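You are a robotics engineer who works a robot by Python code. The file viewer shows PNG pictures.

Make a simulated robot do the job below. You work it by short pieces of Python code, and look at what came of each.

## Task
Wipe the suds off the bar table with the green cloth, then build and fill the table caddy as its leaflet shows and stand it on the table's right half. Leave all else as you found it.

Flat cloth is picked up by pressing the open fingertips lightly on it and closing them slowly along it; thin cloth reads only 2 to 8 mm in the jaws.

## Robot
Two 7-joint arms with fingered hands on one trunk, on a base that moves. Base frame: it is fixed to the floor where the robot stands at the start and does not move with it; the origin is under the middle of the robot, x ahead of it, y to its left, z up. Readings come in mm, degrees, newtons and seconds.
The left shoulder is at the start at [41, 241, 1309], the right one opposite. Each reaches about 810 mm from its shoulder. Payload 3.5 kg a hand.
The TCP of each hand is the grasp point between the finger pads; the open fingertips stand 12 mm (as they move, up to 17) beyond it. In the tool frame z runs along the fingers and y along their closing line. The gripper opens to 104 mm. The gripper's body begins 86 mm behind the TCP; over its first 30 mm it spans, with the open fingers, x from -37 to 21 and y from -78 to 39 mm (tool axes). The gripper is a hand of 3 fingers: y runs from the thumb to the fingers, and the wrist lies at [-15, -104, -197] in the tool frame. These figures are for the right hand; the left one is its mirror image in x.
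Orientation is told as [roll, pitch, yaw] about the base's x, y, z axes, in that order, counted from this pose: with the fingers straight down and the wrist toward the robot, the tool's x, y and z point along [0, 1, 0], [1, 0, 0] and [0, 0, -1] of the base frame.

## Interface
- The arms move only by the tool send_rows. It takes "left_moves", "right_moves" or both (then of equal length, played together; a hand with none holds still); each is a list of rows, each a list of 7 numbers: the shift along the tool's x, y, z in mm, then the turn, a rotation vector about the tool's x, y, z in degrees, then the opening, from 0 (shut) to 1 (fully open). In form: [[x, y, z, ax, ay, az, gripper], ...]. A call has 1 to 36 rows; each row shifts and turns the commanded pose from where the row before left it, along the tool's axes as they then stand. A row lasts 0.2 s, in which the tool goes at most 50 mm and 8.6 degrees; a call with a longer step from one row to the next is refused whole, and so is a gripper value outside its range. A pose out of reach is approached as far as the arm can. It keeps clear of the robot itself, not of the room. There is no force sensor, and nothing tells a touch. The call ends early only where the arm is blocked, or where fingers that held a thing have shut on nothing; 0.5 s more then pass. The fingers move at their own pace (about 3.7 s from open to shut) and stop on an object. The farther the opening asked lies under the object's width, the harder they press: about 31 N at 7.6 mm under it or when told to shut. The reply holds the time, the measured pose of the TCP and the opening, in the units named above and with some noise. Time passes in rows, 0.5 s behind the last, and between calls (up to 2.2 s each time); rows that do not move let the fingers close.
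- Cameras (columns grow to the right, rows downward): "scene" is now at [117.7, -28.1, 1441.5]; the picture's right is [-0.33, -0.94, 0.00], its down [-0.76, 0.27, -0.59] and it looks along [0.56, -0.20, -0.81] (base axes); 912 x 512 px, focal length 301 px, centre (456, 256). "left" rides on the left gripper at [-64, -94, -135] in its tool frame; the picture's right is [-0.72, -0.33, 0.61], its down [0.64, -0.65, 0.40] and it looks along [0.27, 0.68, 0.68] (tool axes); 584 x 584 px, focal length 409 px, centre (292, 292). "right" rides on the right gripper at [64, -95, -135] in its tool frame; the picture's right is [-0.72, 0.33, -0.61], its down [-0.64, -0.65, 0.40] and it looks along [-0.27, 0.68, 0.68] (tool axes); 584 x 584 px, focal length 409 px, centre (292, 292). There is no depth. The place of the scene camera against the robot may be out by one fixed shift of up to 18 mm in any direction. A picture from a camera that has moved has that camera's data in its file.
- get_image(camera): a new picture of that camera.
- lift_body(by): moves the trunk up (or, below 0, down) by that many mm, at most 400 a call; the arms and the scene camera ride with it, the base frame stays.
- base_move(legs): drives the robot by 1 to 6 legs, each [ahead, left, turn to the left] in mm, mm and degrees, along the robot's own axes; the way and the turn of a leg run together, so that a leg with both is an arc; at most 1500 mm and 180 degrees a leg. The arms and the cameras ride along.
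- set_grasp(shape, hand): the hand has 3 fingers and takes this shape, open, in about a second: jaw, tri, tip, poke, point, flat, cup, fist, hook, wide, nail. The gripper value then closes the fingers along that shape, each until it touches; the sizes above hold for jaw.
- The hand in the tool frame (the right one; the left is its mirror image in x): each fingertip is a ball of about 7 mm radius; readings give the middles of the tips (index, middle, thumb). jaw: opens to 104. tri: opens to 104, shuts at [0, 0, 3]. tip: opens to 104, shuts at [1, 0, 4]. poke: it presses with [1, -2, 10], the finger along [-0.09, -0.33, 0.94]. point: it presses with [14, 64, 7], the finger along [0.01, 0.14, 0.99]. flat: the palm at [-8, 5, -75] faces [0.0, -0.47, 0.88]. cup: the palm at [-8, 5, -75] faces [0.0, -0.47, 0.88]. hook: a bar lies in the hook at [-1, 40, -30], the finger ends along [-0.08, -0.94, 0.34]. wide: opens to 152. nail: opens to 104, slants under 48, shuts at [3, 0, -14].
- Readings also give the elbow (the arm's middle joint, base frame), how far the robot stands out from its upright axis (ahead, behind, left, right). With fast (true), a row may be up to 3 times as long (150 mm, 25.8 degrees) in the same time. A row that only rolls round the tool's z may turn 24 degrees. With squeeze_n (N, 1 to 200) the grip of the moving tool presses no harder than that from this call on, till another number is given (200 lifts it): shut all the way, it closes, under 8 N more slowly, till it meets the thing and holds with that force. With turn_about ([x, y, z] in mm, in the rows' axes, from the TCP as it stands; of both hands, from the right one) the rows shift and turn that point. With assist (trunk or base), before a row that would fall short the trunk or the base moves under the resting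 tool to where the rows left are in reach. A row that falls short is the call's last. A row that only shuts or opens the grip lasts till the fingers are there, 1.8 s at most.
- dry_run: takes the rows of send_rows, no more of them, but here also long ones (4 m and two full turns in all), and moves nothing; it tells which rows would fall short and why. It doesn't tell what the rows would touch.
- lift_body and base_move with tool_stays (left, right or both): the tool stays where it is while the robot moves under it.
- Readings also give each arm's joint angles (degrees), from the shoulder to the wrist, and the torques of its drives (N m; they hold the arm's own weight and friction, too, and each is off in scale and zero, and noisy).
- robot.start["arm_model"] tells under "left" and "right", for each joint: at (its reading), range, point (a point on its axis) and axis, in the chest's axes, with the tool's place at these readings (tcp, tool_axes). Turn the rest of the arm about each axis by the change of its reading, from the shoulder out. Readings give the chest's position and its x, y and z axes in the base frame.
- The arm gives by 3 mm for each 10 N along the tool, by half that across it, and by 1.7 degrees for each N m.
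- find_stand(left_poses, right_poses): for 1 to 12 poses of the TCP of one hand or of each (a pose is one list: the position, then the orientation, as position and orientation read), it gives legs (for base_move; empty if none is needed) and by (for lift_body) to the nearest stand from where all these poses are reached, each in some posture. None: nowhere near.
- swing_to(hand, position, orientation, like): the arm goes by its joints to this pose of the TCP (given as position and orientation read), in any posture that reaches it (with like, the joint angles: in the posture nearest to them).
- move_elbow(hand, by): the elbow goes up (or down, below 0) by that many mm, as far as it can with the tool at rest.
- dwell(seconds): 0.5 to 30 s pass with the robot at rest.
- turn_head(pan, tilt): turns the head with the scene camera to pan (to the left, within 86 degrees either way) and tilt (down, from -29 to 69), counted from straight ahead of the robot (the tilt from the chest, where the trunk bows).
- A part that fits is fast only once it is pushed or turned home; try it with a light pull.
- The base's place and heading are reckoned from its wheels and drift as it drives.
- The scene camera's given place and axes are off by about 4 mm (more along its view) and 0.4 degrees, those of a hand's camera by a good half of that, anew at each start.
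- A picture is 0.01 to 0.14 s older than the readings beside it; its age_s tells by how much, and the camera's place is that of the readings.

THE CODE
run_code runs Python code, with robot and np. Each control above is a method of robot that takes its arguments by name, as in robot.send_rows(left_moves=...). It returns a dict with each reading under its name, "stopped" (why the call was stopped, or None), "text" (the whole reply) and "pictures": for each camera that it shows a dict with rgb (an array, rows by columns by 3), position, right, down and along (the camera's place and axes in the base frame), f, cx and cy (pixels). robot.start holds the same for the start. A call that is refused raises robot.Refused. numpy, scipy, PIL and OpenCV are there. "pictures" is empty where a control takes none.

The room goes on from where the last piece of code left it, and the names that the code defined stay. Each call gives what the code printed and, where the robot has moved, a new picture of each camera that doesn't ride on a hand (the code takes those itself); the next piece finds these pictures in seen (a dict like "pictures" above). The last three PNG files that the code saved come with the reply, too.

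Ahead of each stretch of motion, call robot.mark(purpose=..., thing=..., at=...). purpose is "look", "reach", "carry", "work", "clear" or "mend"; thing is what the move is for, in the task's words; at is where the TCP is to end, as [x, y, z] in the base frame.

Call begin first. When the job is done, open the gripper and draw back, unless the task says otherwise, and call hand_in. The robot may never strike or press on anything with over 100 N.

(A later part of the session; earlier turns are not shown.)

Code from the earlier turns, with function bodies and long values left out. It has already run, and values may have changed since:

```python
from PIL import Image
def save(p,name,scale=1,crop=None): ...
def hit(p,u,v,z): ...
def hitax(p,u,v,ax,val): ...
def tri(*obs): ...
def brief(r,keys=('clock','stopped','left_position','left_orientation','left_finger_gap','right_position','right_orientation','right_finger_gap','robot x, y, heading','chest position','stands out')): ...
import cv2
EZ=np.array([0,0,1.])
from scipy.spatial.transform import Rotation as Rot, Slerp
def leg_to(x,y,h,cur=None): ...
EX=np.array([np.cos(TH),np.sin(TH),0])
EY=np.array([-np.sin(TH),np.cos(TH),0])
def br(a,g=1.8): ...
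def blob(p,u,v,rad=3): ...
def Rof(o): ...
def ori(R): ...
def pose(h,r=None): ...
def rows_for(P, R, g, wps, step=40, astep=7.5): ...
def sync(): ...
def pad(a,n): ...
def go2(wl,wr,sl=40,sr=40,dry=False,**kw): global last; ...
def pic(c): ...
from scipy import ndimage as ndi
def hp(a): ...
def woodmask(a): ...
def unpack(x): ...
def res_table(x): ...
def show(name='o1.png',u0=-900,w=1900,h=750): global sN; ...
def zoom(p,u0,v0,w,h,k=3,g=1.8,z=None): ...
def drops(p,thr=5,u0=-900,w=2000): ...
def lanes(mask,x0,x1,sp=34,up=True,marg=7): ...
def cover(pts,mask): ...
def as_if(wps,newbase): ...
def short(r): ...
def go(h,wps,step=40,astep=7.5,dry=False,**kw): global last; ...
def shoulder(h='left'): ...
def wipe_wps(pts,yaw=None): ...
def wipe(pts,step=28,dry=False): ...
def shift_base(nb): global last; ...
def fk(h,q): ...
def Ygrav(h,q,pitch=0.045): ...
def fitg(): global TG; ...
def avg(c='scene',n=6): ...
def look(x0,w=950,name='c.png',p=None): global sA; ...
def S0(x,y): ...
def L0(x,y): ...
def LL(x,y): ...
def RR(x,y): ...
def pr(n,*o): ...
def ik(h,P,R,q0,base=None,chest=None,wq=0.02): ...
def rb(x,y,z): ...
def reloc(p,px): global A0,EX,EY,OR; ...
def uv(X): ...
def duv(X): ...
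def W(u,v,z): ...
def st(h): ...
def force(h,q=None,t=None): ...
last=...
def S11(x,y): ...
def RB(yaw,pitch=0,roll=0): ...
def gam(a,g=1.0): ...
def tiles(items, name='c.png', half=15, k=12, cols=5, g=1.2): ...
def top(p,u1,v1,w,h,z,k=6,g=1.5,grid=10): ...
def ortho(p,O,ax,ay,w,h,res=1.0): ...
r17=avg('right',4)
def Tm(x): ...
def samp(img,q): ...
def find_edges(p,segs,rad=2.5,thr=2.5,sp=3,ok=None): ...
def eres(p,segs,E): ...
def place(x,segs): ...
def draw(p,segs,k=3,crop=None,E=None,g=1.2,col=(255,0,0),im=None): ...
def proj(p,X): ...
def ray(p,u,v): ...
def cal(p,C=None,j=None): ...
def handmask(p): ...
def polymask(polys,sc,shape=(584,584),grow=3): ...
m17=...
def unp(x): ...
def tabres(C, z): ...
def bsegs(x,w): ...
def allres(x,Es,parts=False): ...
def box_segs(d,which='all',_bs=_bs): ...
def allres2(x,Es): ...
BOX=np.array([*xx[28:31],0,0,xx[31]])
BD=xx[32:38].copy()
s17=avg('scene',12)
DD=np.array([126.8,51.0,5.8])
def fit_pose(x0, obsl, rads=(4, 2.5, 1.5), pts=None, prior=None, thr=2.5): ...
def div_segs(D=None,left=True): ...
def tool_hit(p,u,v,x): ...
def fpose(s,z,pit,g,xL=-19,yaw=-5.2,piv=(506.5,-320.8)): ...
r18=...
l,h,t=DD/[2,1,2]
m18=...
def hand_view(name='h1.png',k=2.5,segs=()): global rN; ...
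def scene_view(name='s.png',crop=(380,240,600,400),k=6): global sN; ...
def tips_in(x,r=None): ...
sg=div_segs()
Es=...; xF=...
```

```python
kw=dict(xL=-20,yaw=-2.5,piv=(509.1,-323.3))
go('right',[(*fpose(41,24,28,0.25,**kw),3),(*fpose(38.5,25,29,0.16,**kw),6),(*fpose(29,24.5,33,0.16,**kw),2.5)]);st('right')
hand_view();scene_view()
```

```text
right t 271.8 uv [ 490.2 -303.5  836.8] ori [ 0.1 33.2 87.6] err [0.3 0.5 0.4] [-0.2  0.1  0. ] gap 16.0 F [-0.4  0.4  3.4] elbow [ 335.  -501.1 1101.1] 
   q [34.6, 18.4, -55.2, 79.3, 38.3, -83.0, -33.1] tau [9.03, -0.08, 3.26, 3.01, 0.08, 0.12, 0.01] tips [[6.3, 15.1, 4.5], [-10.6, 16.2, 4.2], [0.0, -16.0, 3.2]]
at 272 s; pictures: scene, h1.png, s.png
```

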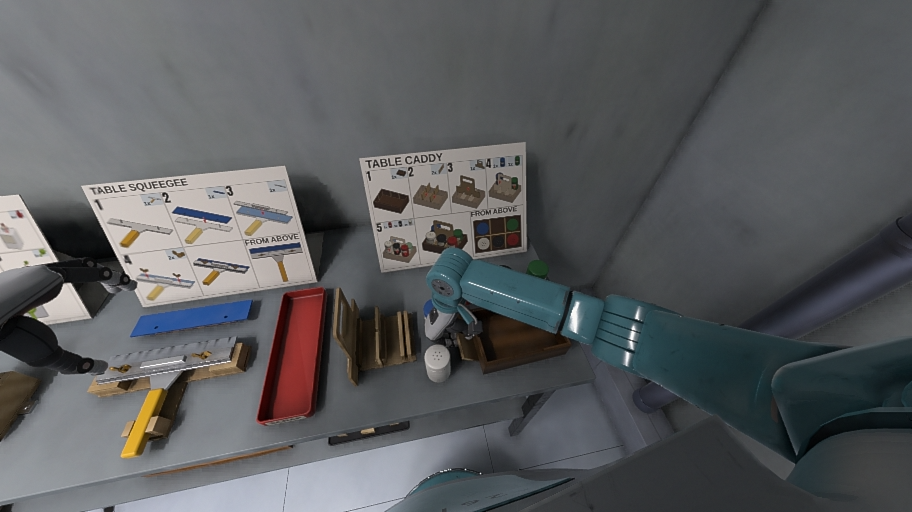

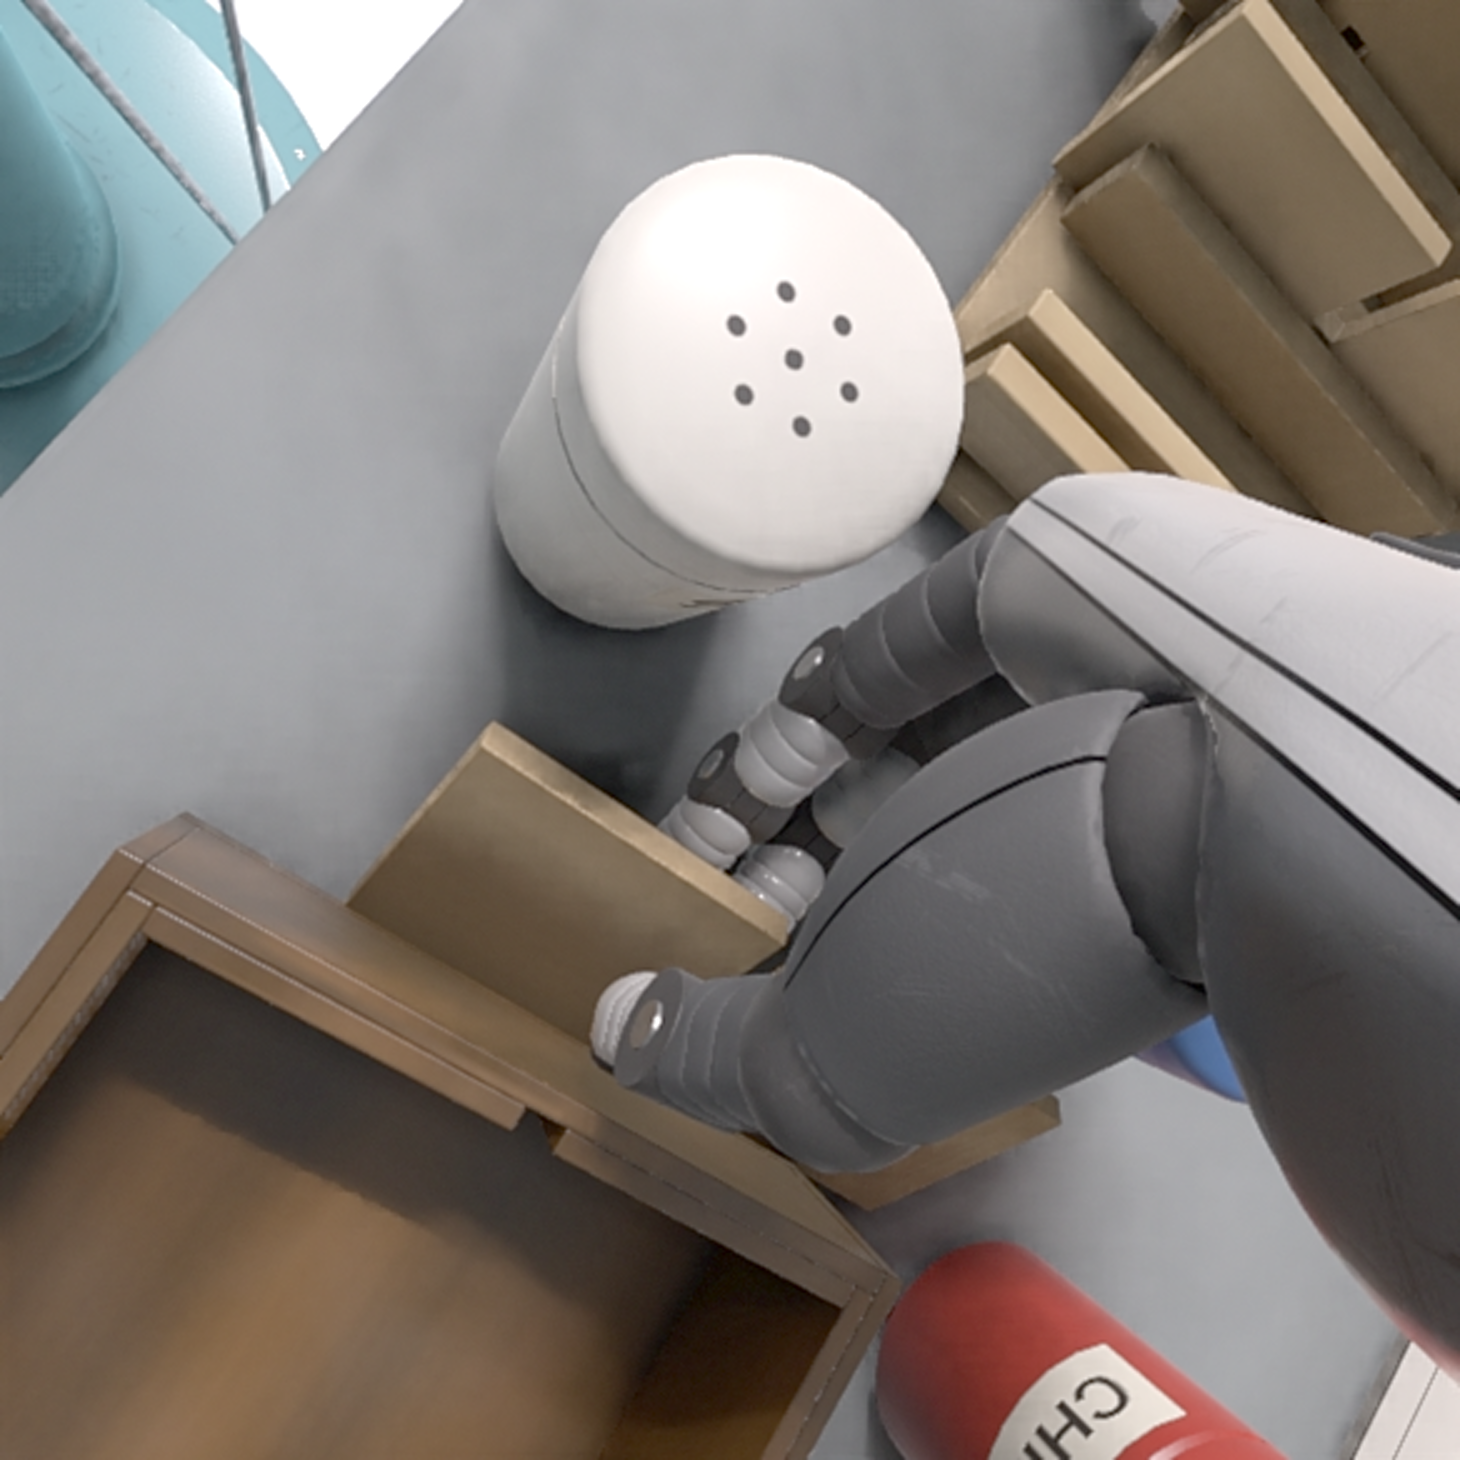

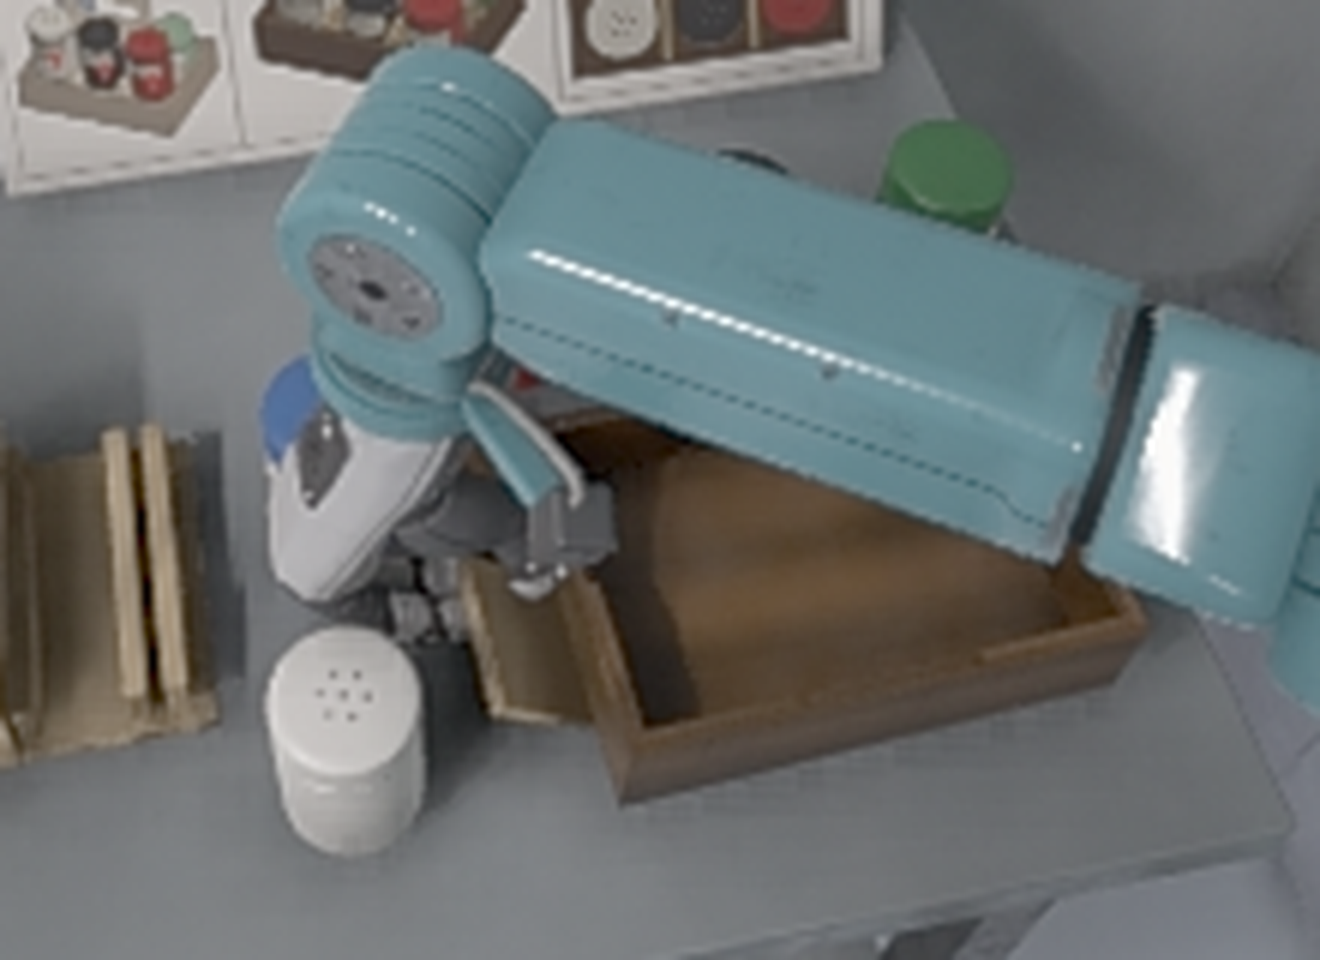

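```python
m19=polymask([[(588,1060),(596,990),(640,965),(780,965),(850,850),(1460,470),(1460,1380),(1215,1015),(910,1150),(840,1175),(720,1135),(620,1090)]],2.5)
sg=div_segs();sg[3]=[(l,-t,3),(l,-t,h-1)];del sg[1]
xF,Es=fit_pose([510,-329,802,-48,0,3],[(rN,sg,m19)],(1.5,1),prior=[30,30,.1,30,.05,30],
  pts=[(rN,(-l,-t,h),(482/2.5,746/2.5)),(rN,(-l,-t,0),(348/2.5,905/2.5)),(rN,(l,-t,h),(1060/2.5,1123/2.5)),(rN,(l,-t,0),(869/2.5,1209/2.5))])
print(uv(place(xF,[[(-l,-t,h),(l,-t,h)],[(-l,t,0),(l,t,0)]])));tips_in(xF)
P,R=pose('right');print([uv(P+R@q) for q in last['right_fingertips']])
```

```text
fit [509.47, -326.95, 801.98, -44.3, 0.01, 4.03] n [61] med 0.14 sd [0.06, 0.15, 0.1, 0.21, 0.05, 0.07]
[[[ 443.9 -297.9  840.5]
  [ 570.4 -289.   840.5]]

 [[ 446.1 -329.3  800. ]
  [ 572.6 -320.4  799.9]]]
   tips in plate frame [[-22.7, 9.5, 41.1], [-5.8, 9.2, 40.3], [-19.3, -21.6, 36.0]]
[array([ 484.3, -293.1,  824.8]), array([ 501.3, -292.7,  824.4]), array([ 489.6, -318.7,  842.9])]
at 272 s; pictures: none, as the robot has not moved
```

```python
X=pr('palm corner',(cal(rN),1008/2.5,527/2.5),(cal(sN),380+305/6,240+600/6));print(R.T@(X-P))
kw=dict(xL=-23,yaw=3,piv=(509.4,-324.9))
w=fpose(32,19.8,36,0.16,**kw);print(uv(w[0]),uv(w[0]+w[1]@(R.T@(X-P))))
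go('right',[(*w,2)])
go('right',[(w[0],w[1],0),(w[0],w[1],0)],squeeze_n=12);st('right')
hand_view();scene_view()
```

```text
palm corner [ 553.5 -179.7  874.8] uv [ 479.7 -232.8  874.8] [0.4, 0.4]
[ 13.6  38.  -70.2]
[ 485.3 -304.1  832.2] [ 467.9 -232.9  866.7]
right t 274.4 uv [ 485.8 -303.6  833.8] ori [ 0.  36.2 92.9] err [0.6 0.5 1.6] [-0.2 -0.  -0.1] gap 3.1 F [0.3 0.9 2.3] elbow [ 332.9 -491.9 1098.3] 
   q [35.4, 17.5, -58.1, 78.9, 37.1, -84.6, -35.8] tau [8.97, -0.28, 3.16, 3.09, 0.13, -0.12, 0.05] tips [[6.3, 7.3, 4.0], [-11.1, 7.1, 3.7], [0.1, -8.8, 3.1]]
at 274 s; pictures: scene, h1.png, s.png
```

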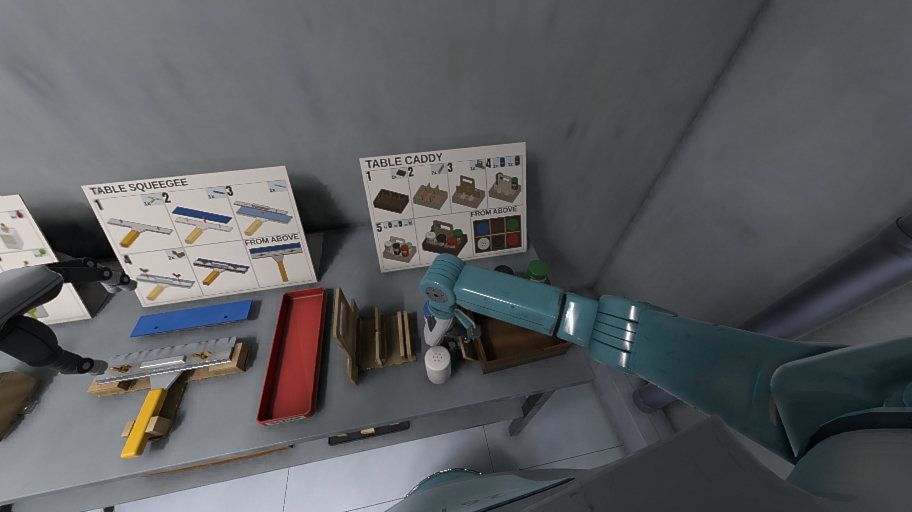

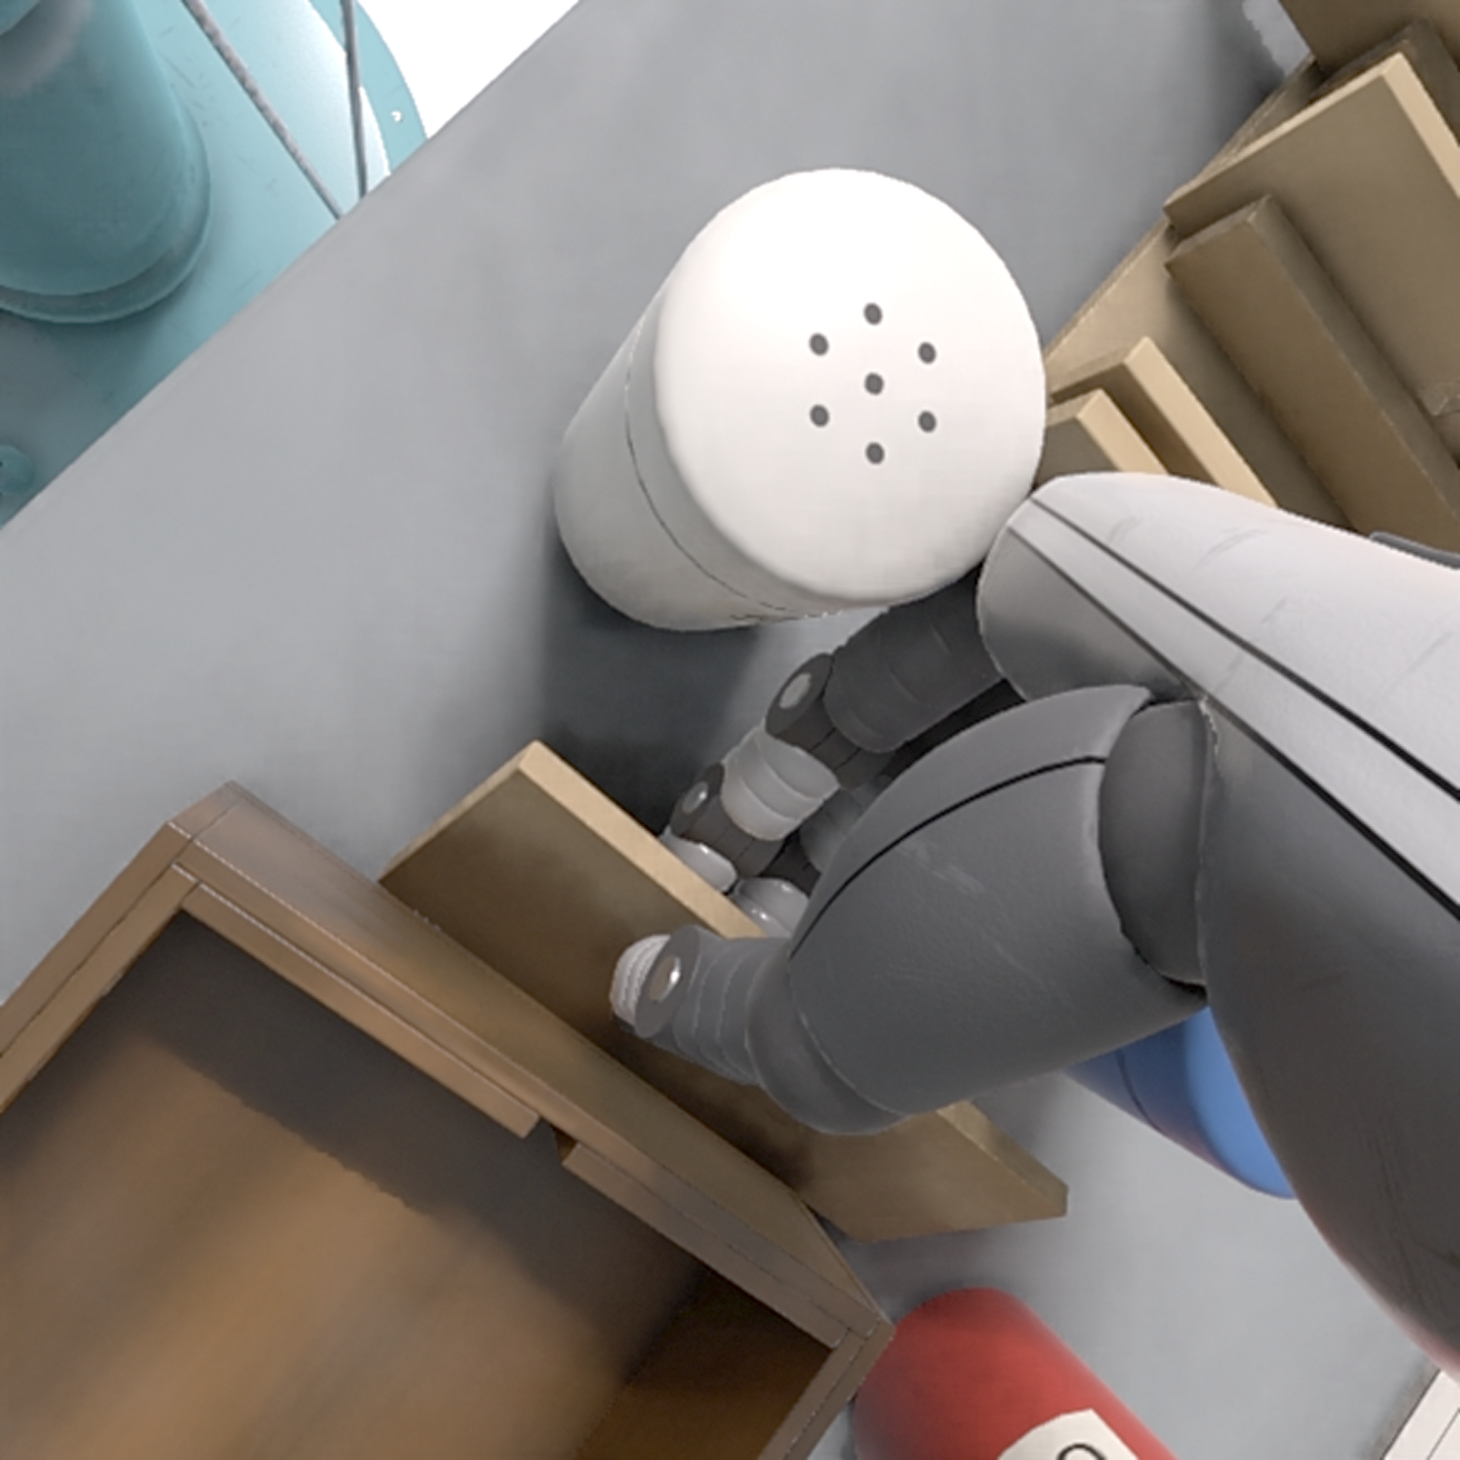

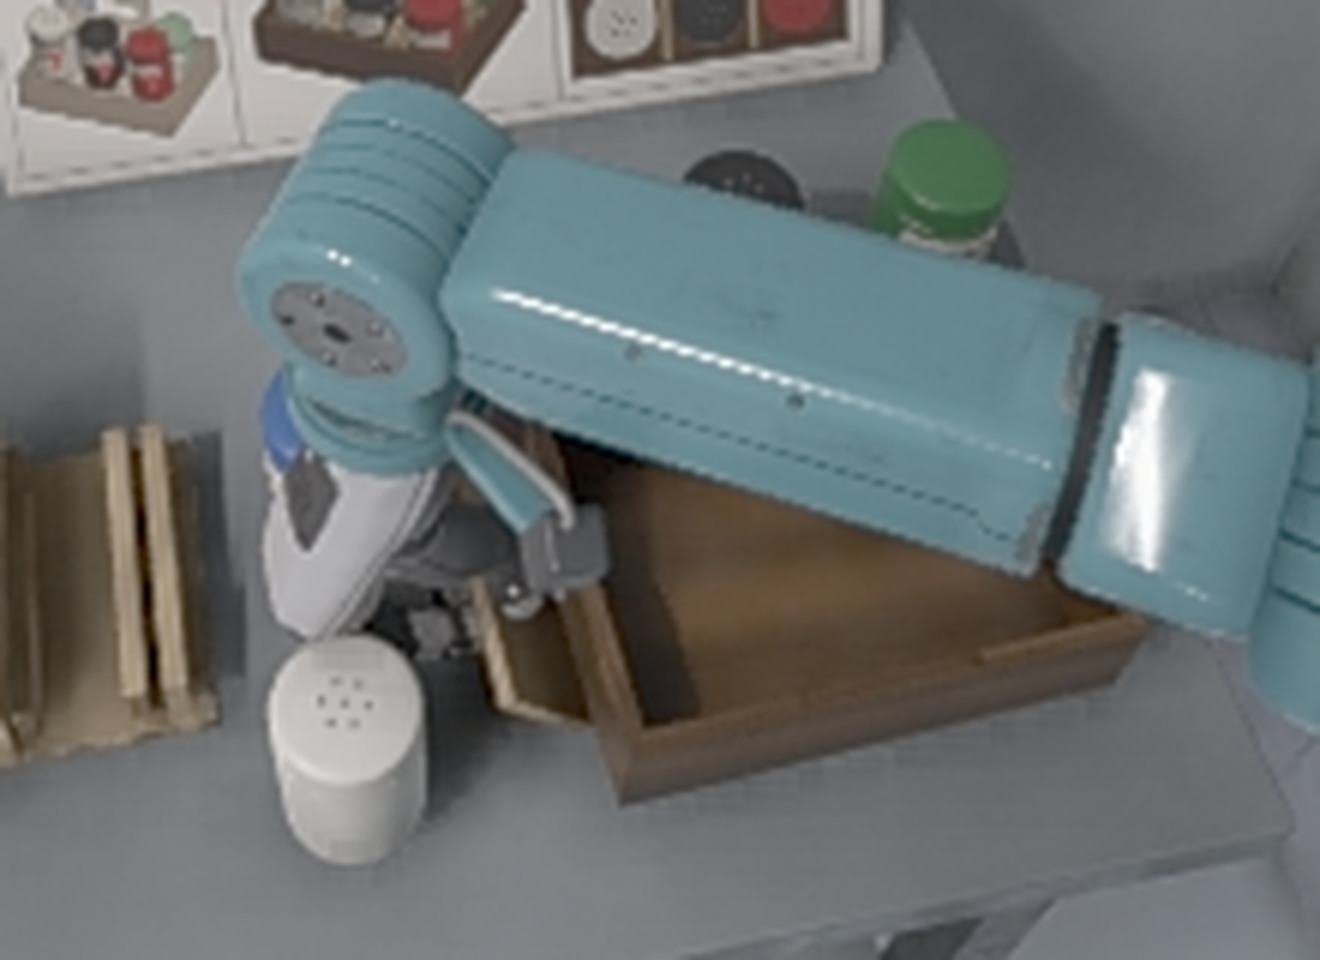

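```python
R1=RB(93)
robot.mark(purpose='carry',thing='first cross divider',at=list(W(465,-398,848)))
go('right',[(W(488,-303,846),RB(92,24),0,7),(W(486,-305,898),R1,0,12),(W(475,-345,903),R1,0,14),(W(465,-398,898),R1,0,12)],astep=6);st('right')
hand_view(segs=place(BOX,box_segs(BD)));scene_view()
```

```text
right t 278.0 uv [ 465.7 -398.6  898.2] ori [ 0.  -0.1 92.8] err [ 0.7 -0.6  0.2] [ 0.1  0.  -0.2] gap 2.5 F [-0.1 -0.2  0.7] elbow [ 253.5 -652.7 1139.8] 
   q [14.3, 47.8, -31.0, 100.3, 79.6, -66.0, -63.6] tau [6.11, 6.32, 4.42, 3.24, 0.65, 0.25, 0.07] tips [[6.3, 7.3, 4.0], [-11.1, 7.1, 3.7], [0.1, -8.8, 3.1]]
at 278 s; pictures: scene, h1.png, s.png
```

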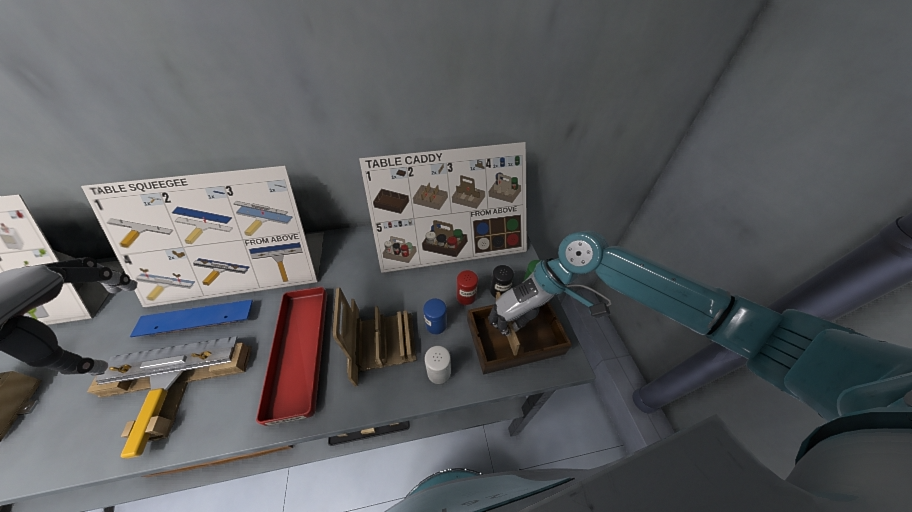

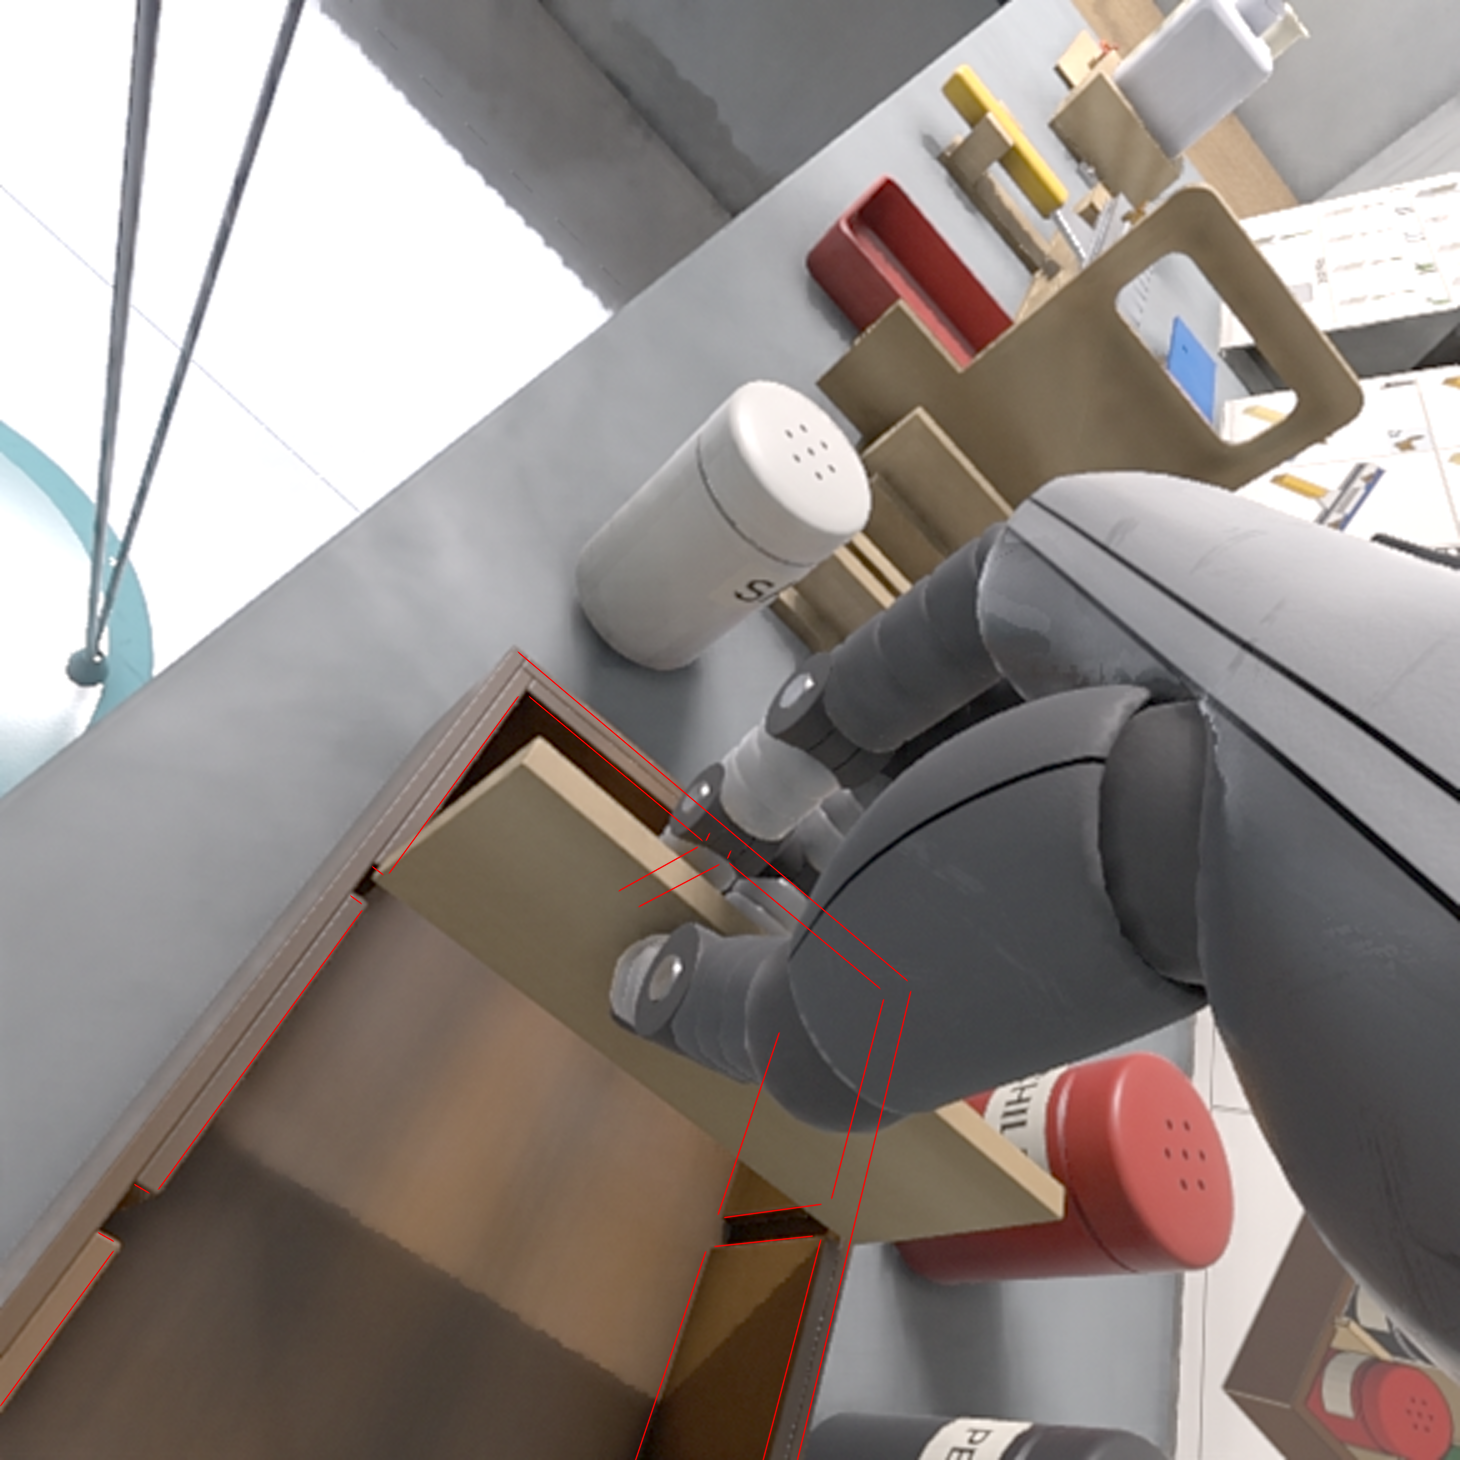

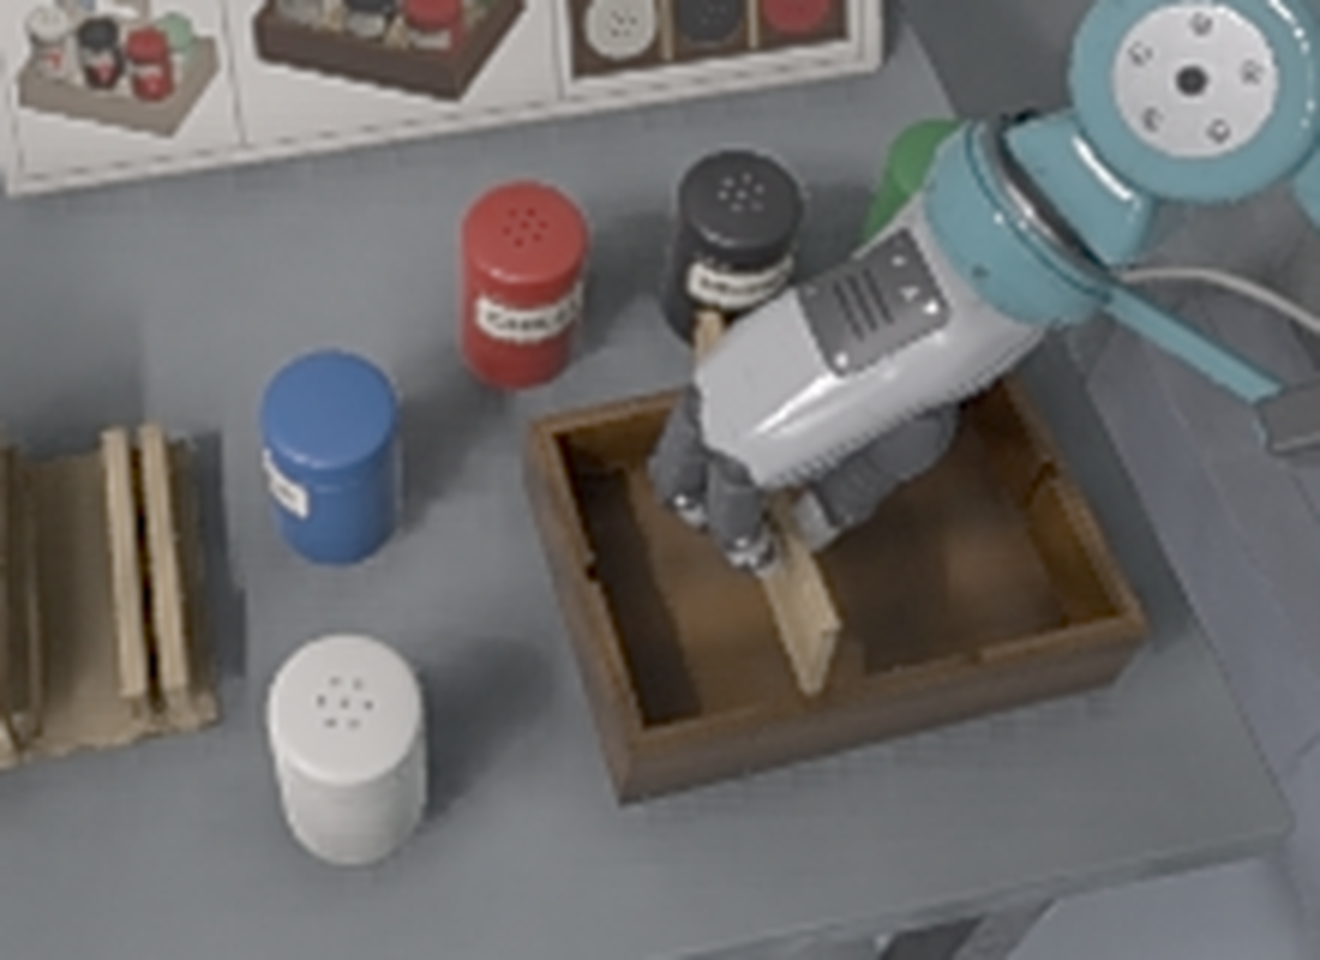

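```python
mT=polymask([[(608,1010),(615,955),(640,935),(690,922),(665,835),(720,760),(765,720),(830,650),(1040,480),(1460,470),(1460,1380),(1205,1005),(900,1118),(830,1137),(770,1105),(700,1072),(630,1035)]],2.5)
def hullmask(p,X,grow=3):
    m=np.zeros(p['rgb'].shape[:2],np.uint8);cv2.fillConvexPoly(m,cv2.convexHull(np.int32(proj(cal(p),X.reshape(-1,3)))),1);return ~ndi.binary_dilation(m,iterations=grow)
def slab(D,z0=0):
    l,h,t=np.array(D)/[2,1,2];return [[(x,y,z0),(x,y,h)] for x in(-l,l) for y in(-t,t)]
def rel(xa,xb):
    Pa,Ra=Tm(xa);Pb,Rb=Tm(xb);return np.r_[Rb.T@(Pa-Pb),Rot.from_matrix(Rb.T@Ra).as_euler('xyz',degrees=True)]
def toX(P,R):
    B=np.stack([EX,EY,EZ],1);return np.r_[uv(P),Rot.from_matrix(B.T@R).as_euler('xyz',degrees=True)]
def comp(xb,xr):
    Pb,Rb=Tm(xb);return toX(Pb+Rb@np.array(xr[:3],float),Rb@Rot.from_euler('xyz',xr[3:],degrees=True).as_matrix())
def inhand(x):
    P,R=pose('right');Pp,Rp=Tm(x);return R.T@(Pp-P),R.T@Rp
def predicted(HH):
    P,R=pose('right');return toX(P+R@HH[0],R@HH[1])
xP,Ep=fit_pose([488,-398,857,0,0,3],[(rN,div_segs(),mT)],(1.5,1.2),pts=[(rN,(-l,-t,h),(522/2.5,762/2.5)),(rN,(-l,-t,0),(378/2.5,880/2.5)),(rN,(l,-t,h),(1063/2.5,1219/2.5)),(rN,(l,-t,0),(848/2.5,1246/2.5))])
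xB,Eb=fit_pose(BOX,[(rN,box_segs(BD),mT&hullmask(rN,place(xP,slab(DD))))],(2.5,1.5),prior=[3,3,1,.15,.15,1])
print('rel',rel(xP,xB).round(2).tolist());tips_in(xP);HH=inhand(xP)
im=draw(cal(rN),place(xP,div_segs()),5,(110,270,450,530),np.vstack([Ep[0],Eb[0]]),1.5);Image.fromarray(im).save('c.png')
sN=avg('scene',10)
Image.fromarray(draw(cal(sN),list(place(comp(BOX,rel(xP,xB)),slab(DD)+[[(-l,y,z),(l,y,z)] for y in(-t,t) for z in(0,h)]))+list(place(BOX,box_segs(BD))),14,(475,285,555,370))).save('s.png')
```

```text
fit [487.41, -398.68, 856.29, -2.75, 1.53, 2.61] n [100] med 0.09 sd [0.11, 0.11, 0.2, 0.09, 0.11, 0.08]
fit [488.46, -428.54, 850.1, -0.06, -0.07, 3.11] n [160] med 0.16 sd [0.04, 0.06, 0.13, 0.08, 0.05, 0.03]
rel [0.58, 29.87, 6.23, -2.7, 1.6, -0.5]
   tips in plate frame [[-29.0, 6.5, 37.5], [-11.6, 6.3, 38.3], [-22.7, -9.6, 37.8]]
at 278 s; pictures: c.png, s.png
```

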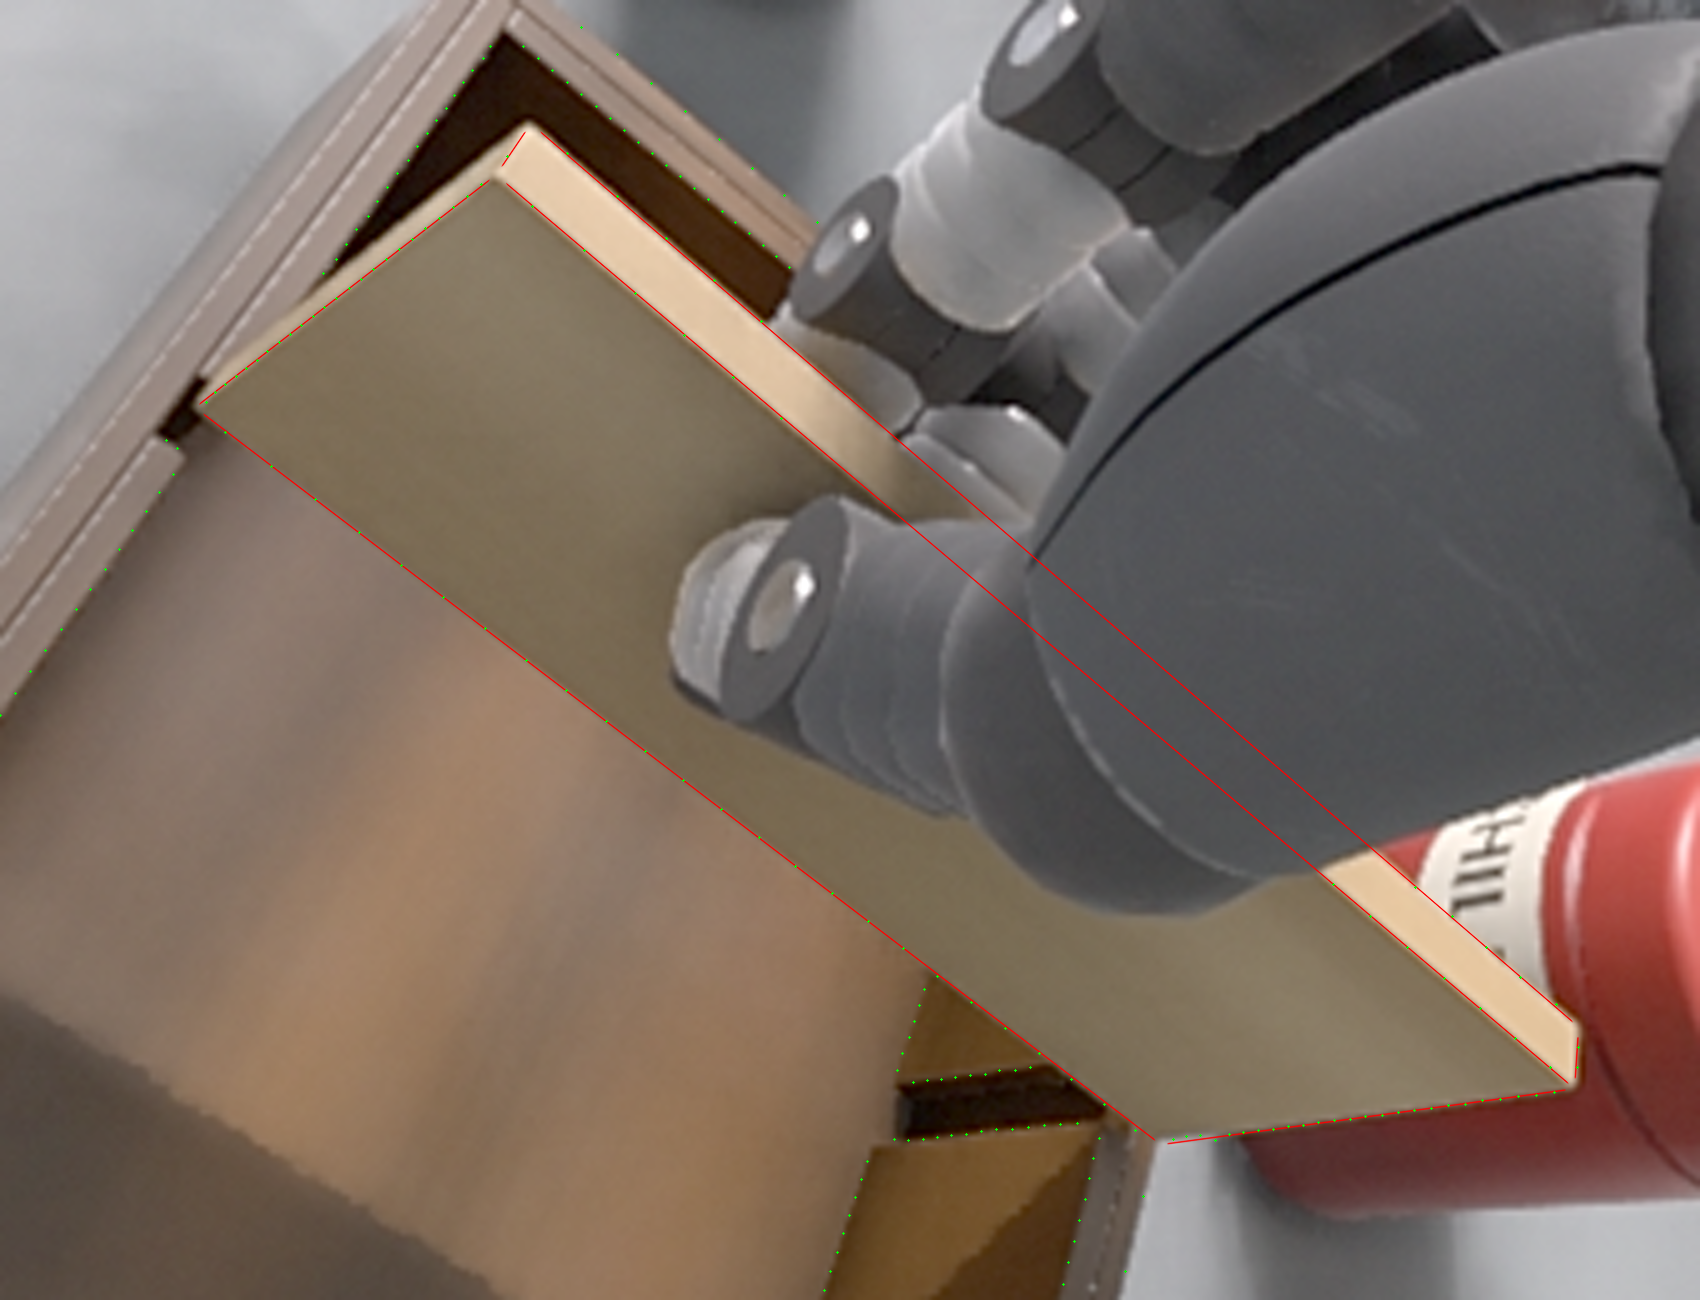

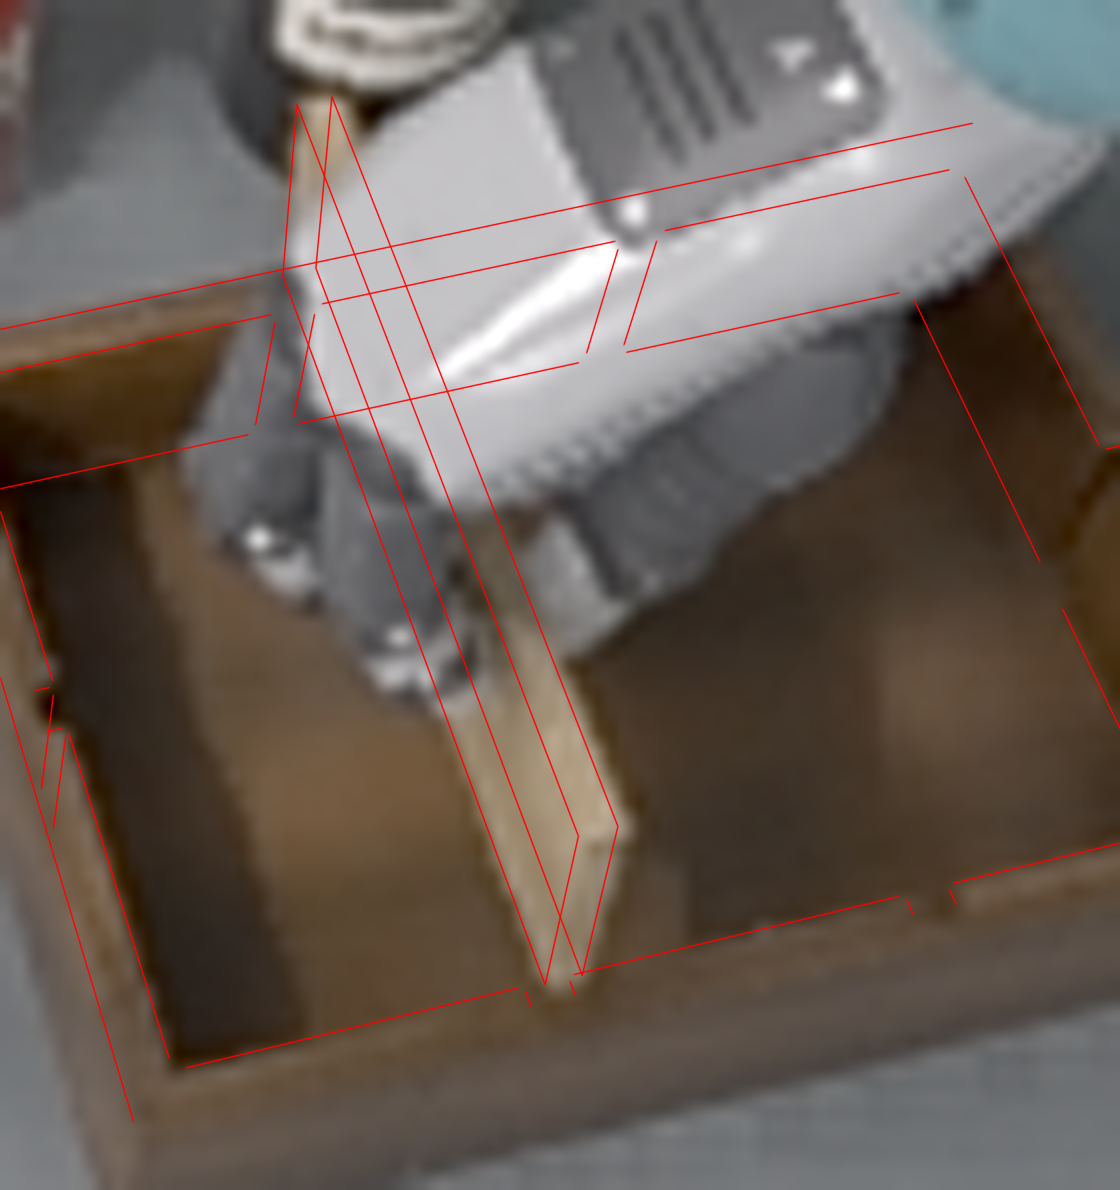

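```python
DD=np.array([126.3,50.8,5.8]);l,h,t=DD/[2,1,2]
others=[]
def measure(showit=True):
    global xP,xB,HH,rN
    rN=avg('right',3);x0=predicted(HH);sg=div_segs();dz=-rel(x0,xB)[2]
    if dz>0: sg[1]=[(-l+10+dz*.2,-t,0),(l-8,-t,0)];sg[2]=[(-l,-t,dz+3),(-l,-t,h-1)];sg[3]=[(l,-t,dz+3),(l,-t,h-1)]
    xP,Ep=fit_pose(x0,[(rN,sg,mT)],(4,2,1.2),prior=[3,3,3,3,3,3])
    m=mT&hullmask(rN,place(xP,slab(DD)))
    for o in others: m&=hullmask(rN,place(comp(xB,o),slab(DD)))
    xB,Eb=fit_pose(np.r_[xB[:2],849.5,0,0,xB[5]],[(rN,box_segs(BD),m)],(4,2.5,1.5),prior=[3,3,1,.15,.15,1])
    HH=inhand(xP);r=rel(xP,xB);print('rel',r.round(2).tolist());tips_in(xP)
    if showit:
        e=[proj(cal(rN),place(xP,[[(s*l,0,max(0,dz))]*2])[0,0]) for s in(-1,1)]
        tiles([(rN,*e[0],'near'),(rN,*e[1],'far')],'c.png',half=35,k=10,cols=2)
    return r
def tool_for(xr):
    Pp,Rp=Tm(comp(xB,xr));R=Rp@HH[1].T;return Pp-R@HH[0],R
measure(False)
robot.mark(purpose='work',thing='first cross divider into the left grooves',at=list(tool_for([0,30.8,-41,0,0,0])[0]))
go('right',[(*tool_for([0,30.8,2.6,0,1.2,0]),0,1.5)],astep=1);st('right');measure()
```

```text
fit [487.11, -399.02, 856.96, -2.75, 1.52, 2.61] n [101] med 0.1 sd [0.11, 0.11, 0.2, 0.09, 0.11, 0.08]
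fit [488.46, -428.54, 850.11, -0.06, -0.07, 3.12] n [159] med 0.16 sd [0.04, 0.06, 0.13, 0.08, 0.05, 0.03]
rel [0.27, 29.54, 6.88, -2.7, 1.59, -0.51]
   tips in plate frame [[-28.6, 6.9, 36.9], [-11.2, 6.7, 37.6], [-22.4, -9.2, 37.1]]
right t 278.9 uv [ 466.1 -400.4  893.8] ori [-0.5 -2.5 93.2] err [ 0.9 -0.9  0. ] [-0.3 -0.1 -0.1] gap 2.5 F [-0.5 -0.2  0.2] elbow [ 248.3 -656.2 1137.6] 
   q [12.8, 47.9, -29.7, 98.8, 82.6, -64.7, -67.7] tau [6.0, 6.86, 4.56, 3.34, 0.71, 0.35, 0.06] tips [[6.3, 7.3, 4.0], [-11.1, 7.1, 3.7], [0.1, -8.8, 3.1]]
fit [487.21, -398.61, 854.31, 0.01, 0.74, 2.53] n [99] med 0.15 sd [0.12, 0.13, 0.2, 0.08, 0.12, 0.09]
fit [489.47, -427.87, 849.43, 0.02, -0.02, 3.04] n [154] med 0.15 sd [0.04, 0.07, 0.13, 0.08, 0.05, 0.03]
rel [-0.7, 29.34, 4.86, -0.01, 0.76, -0.5]
   tips in plate frame [[-28.0, 6.6, 35.4], [-10.6, 6.5, 36.1], [-21.6, -9.5, 35.7]]
at 279 s; pictures: scene, c.png
```

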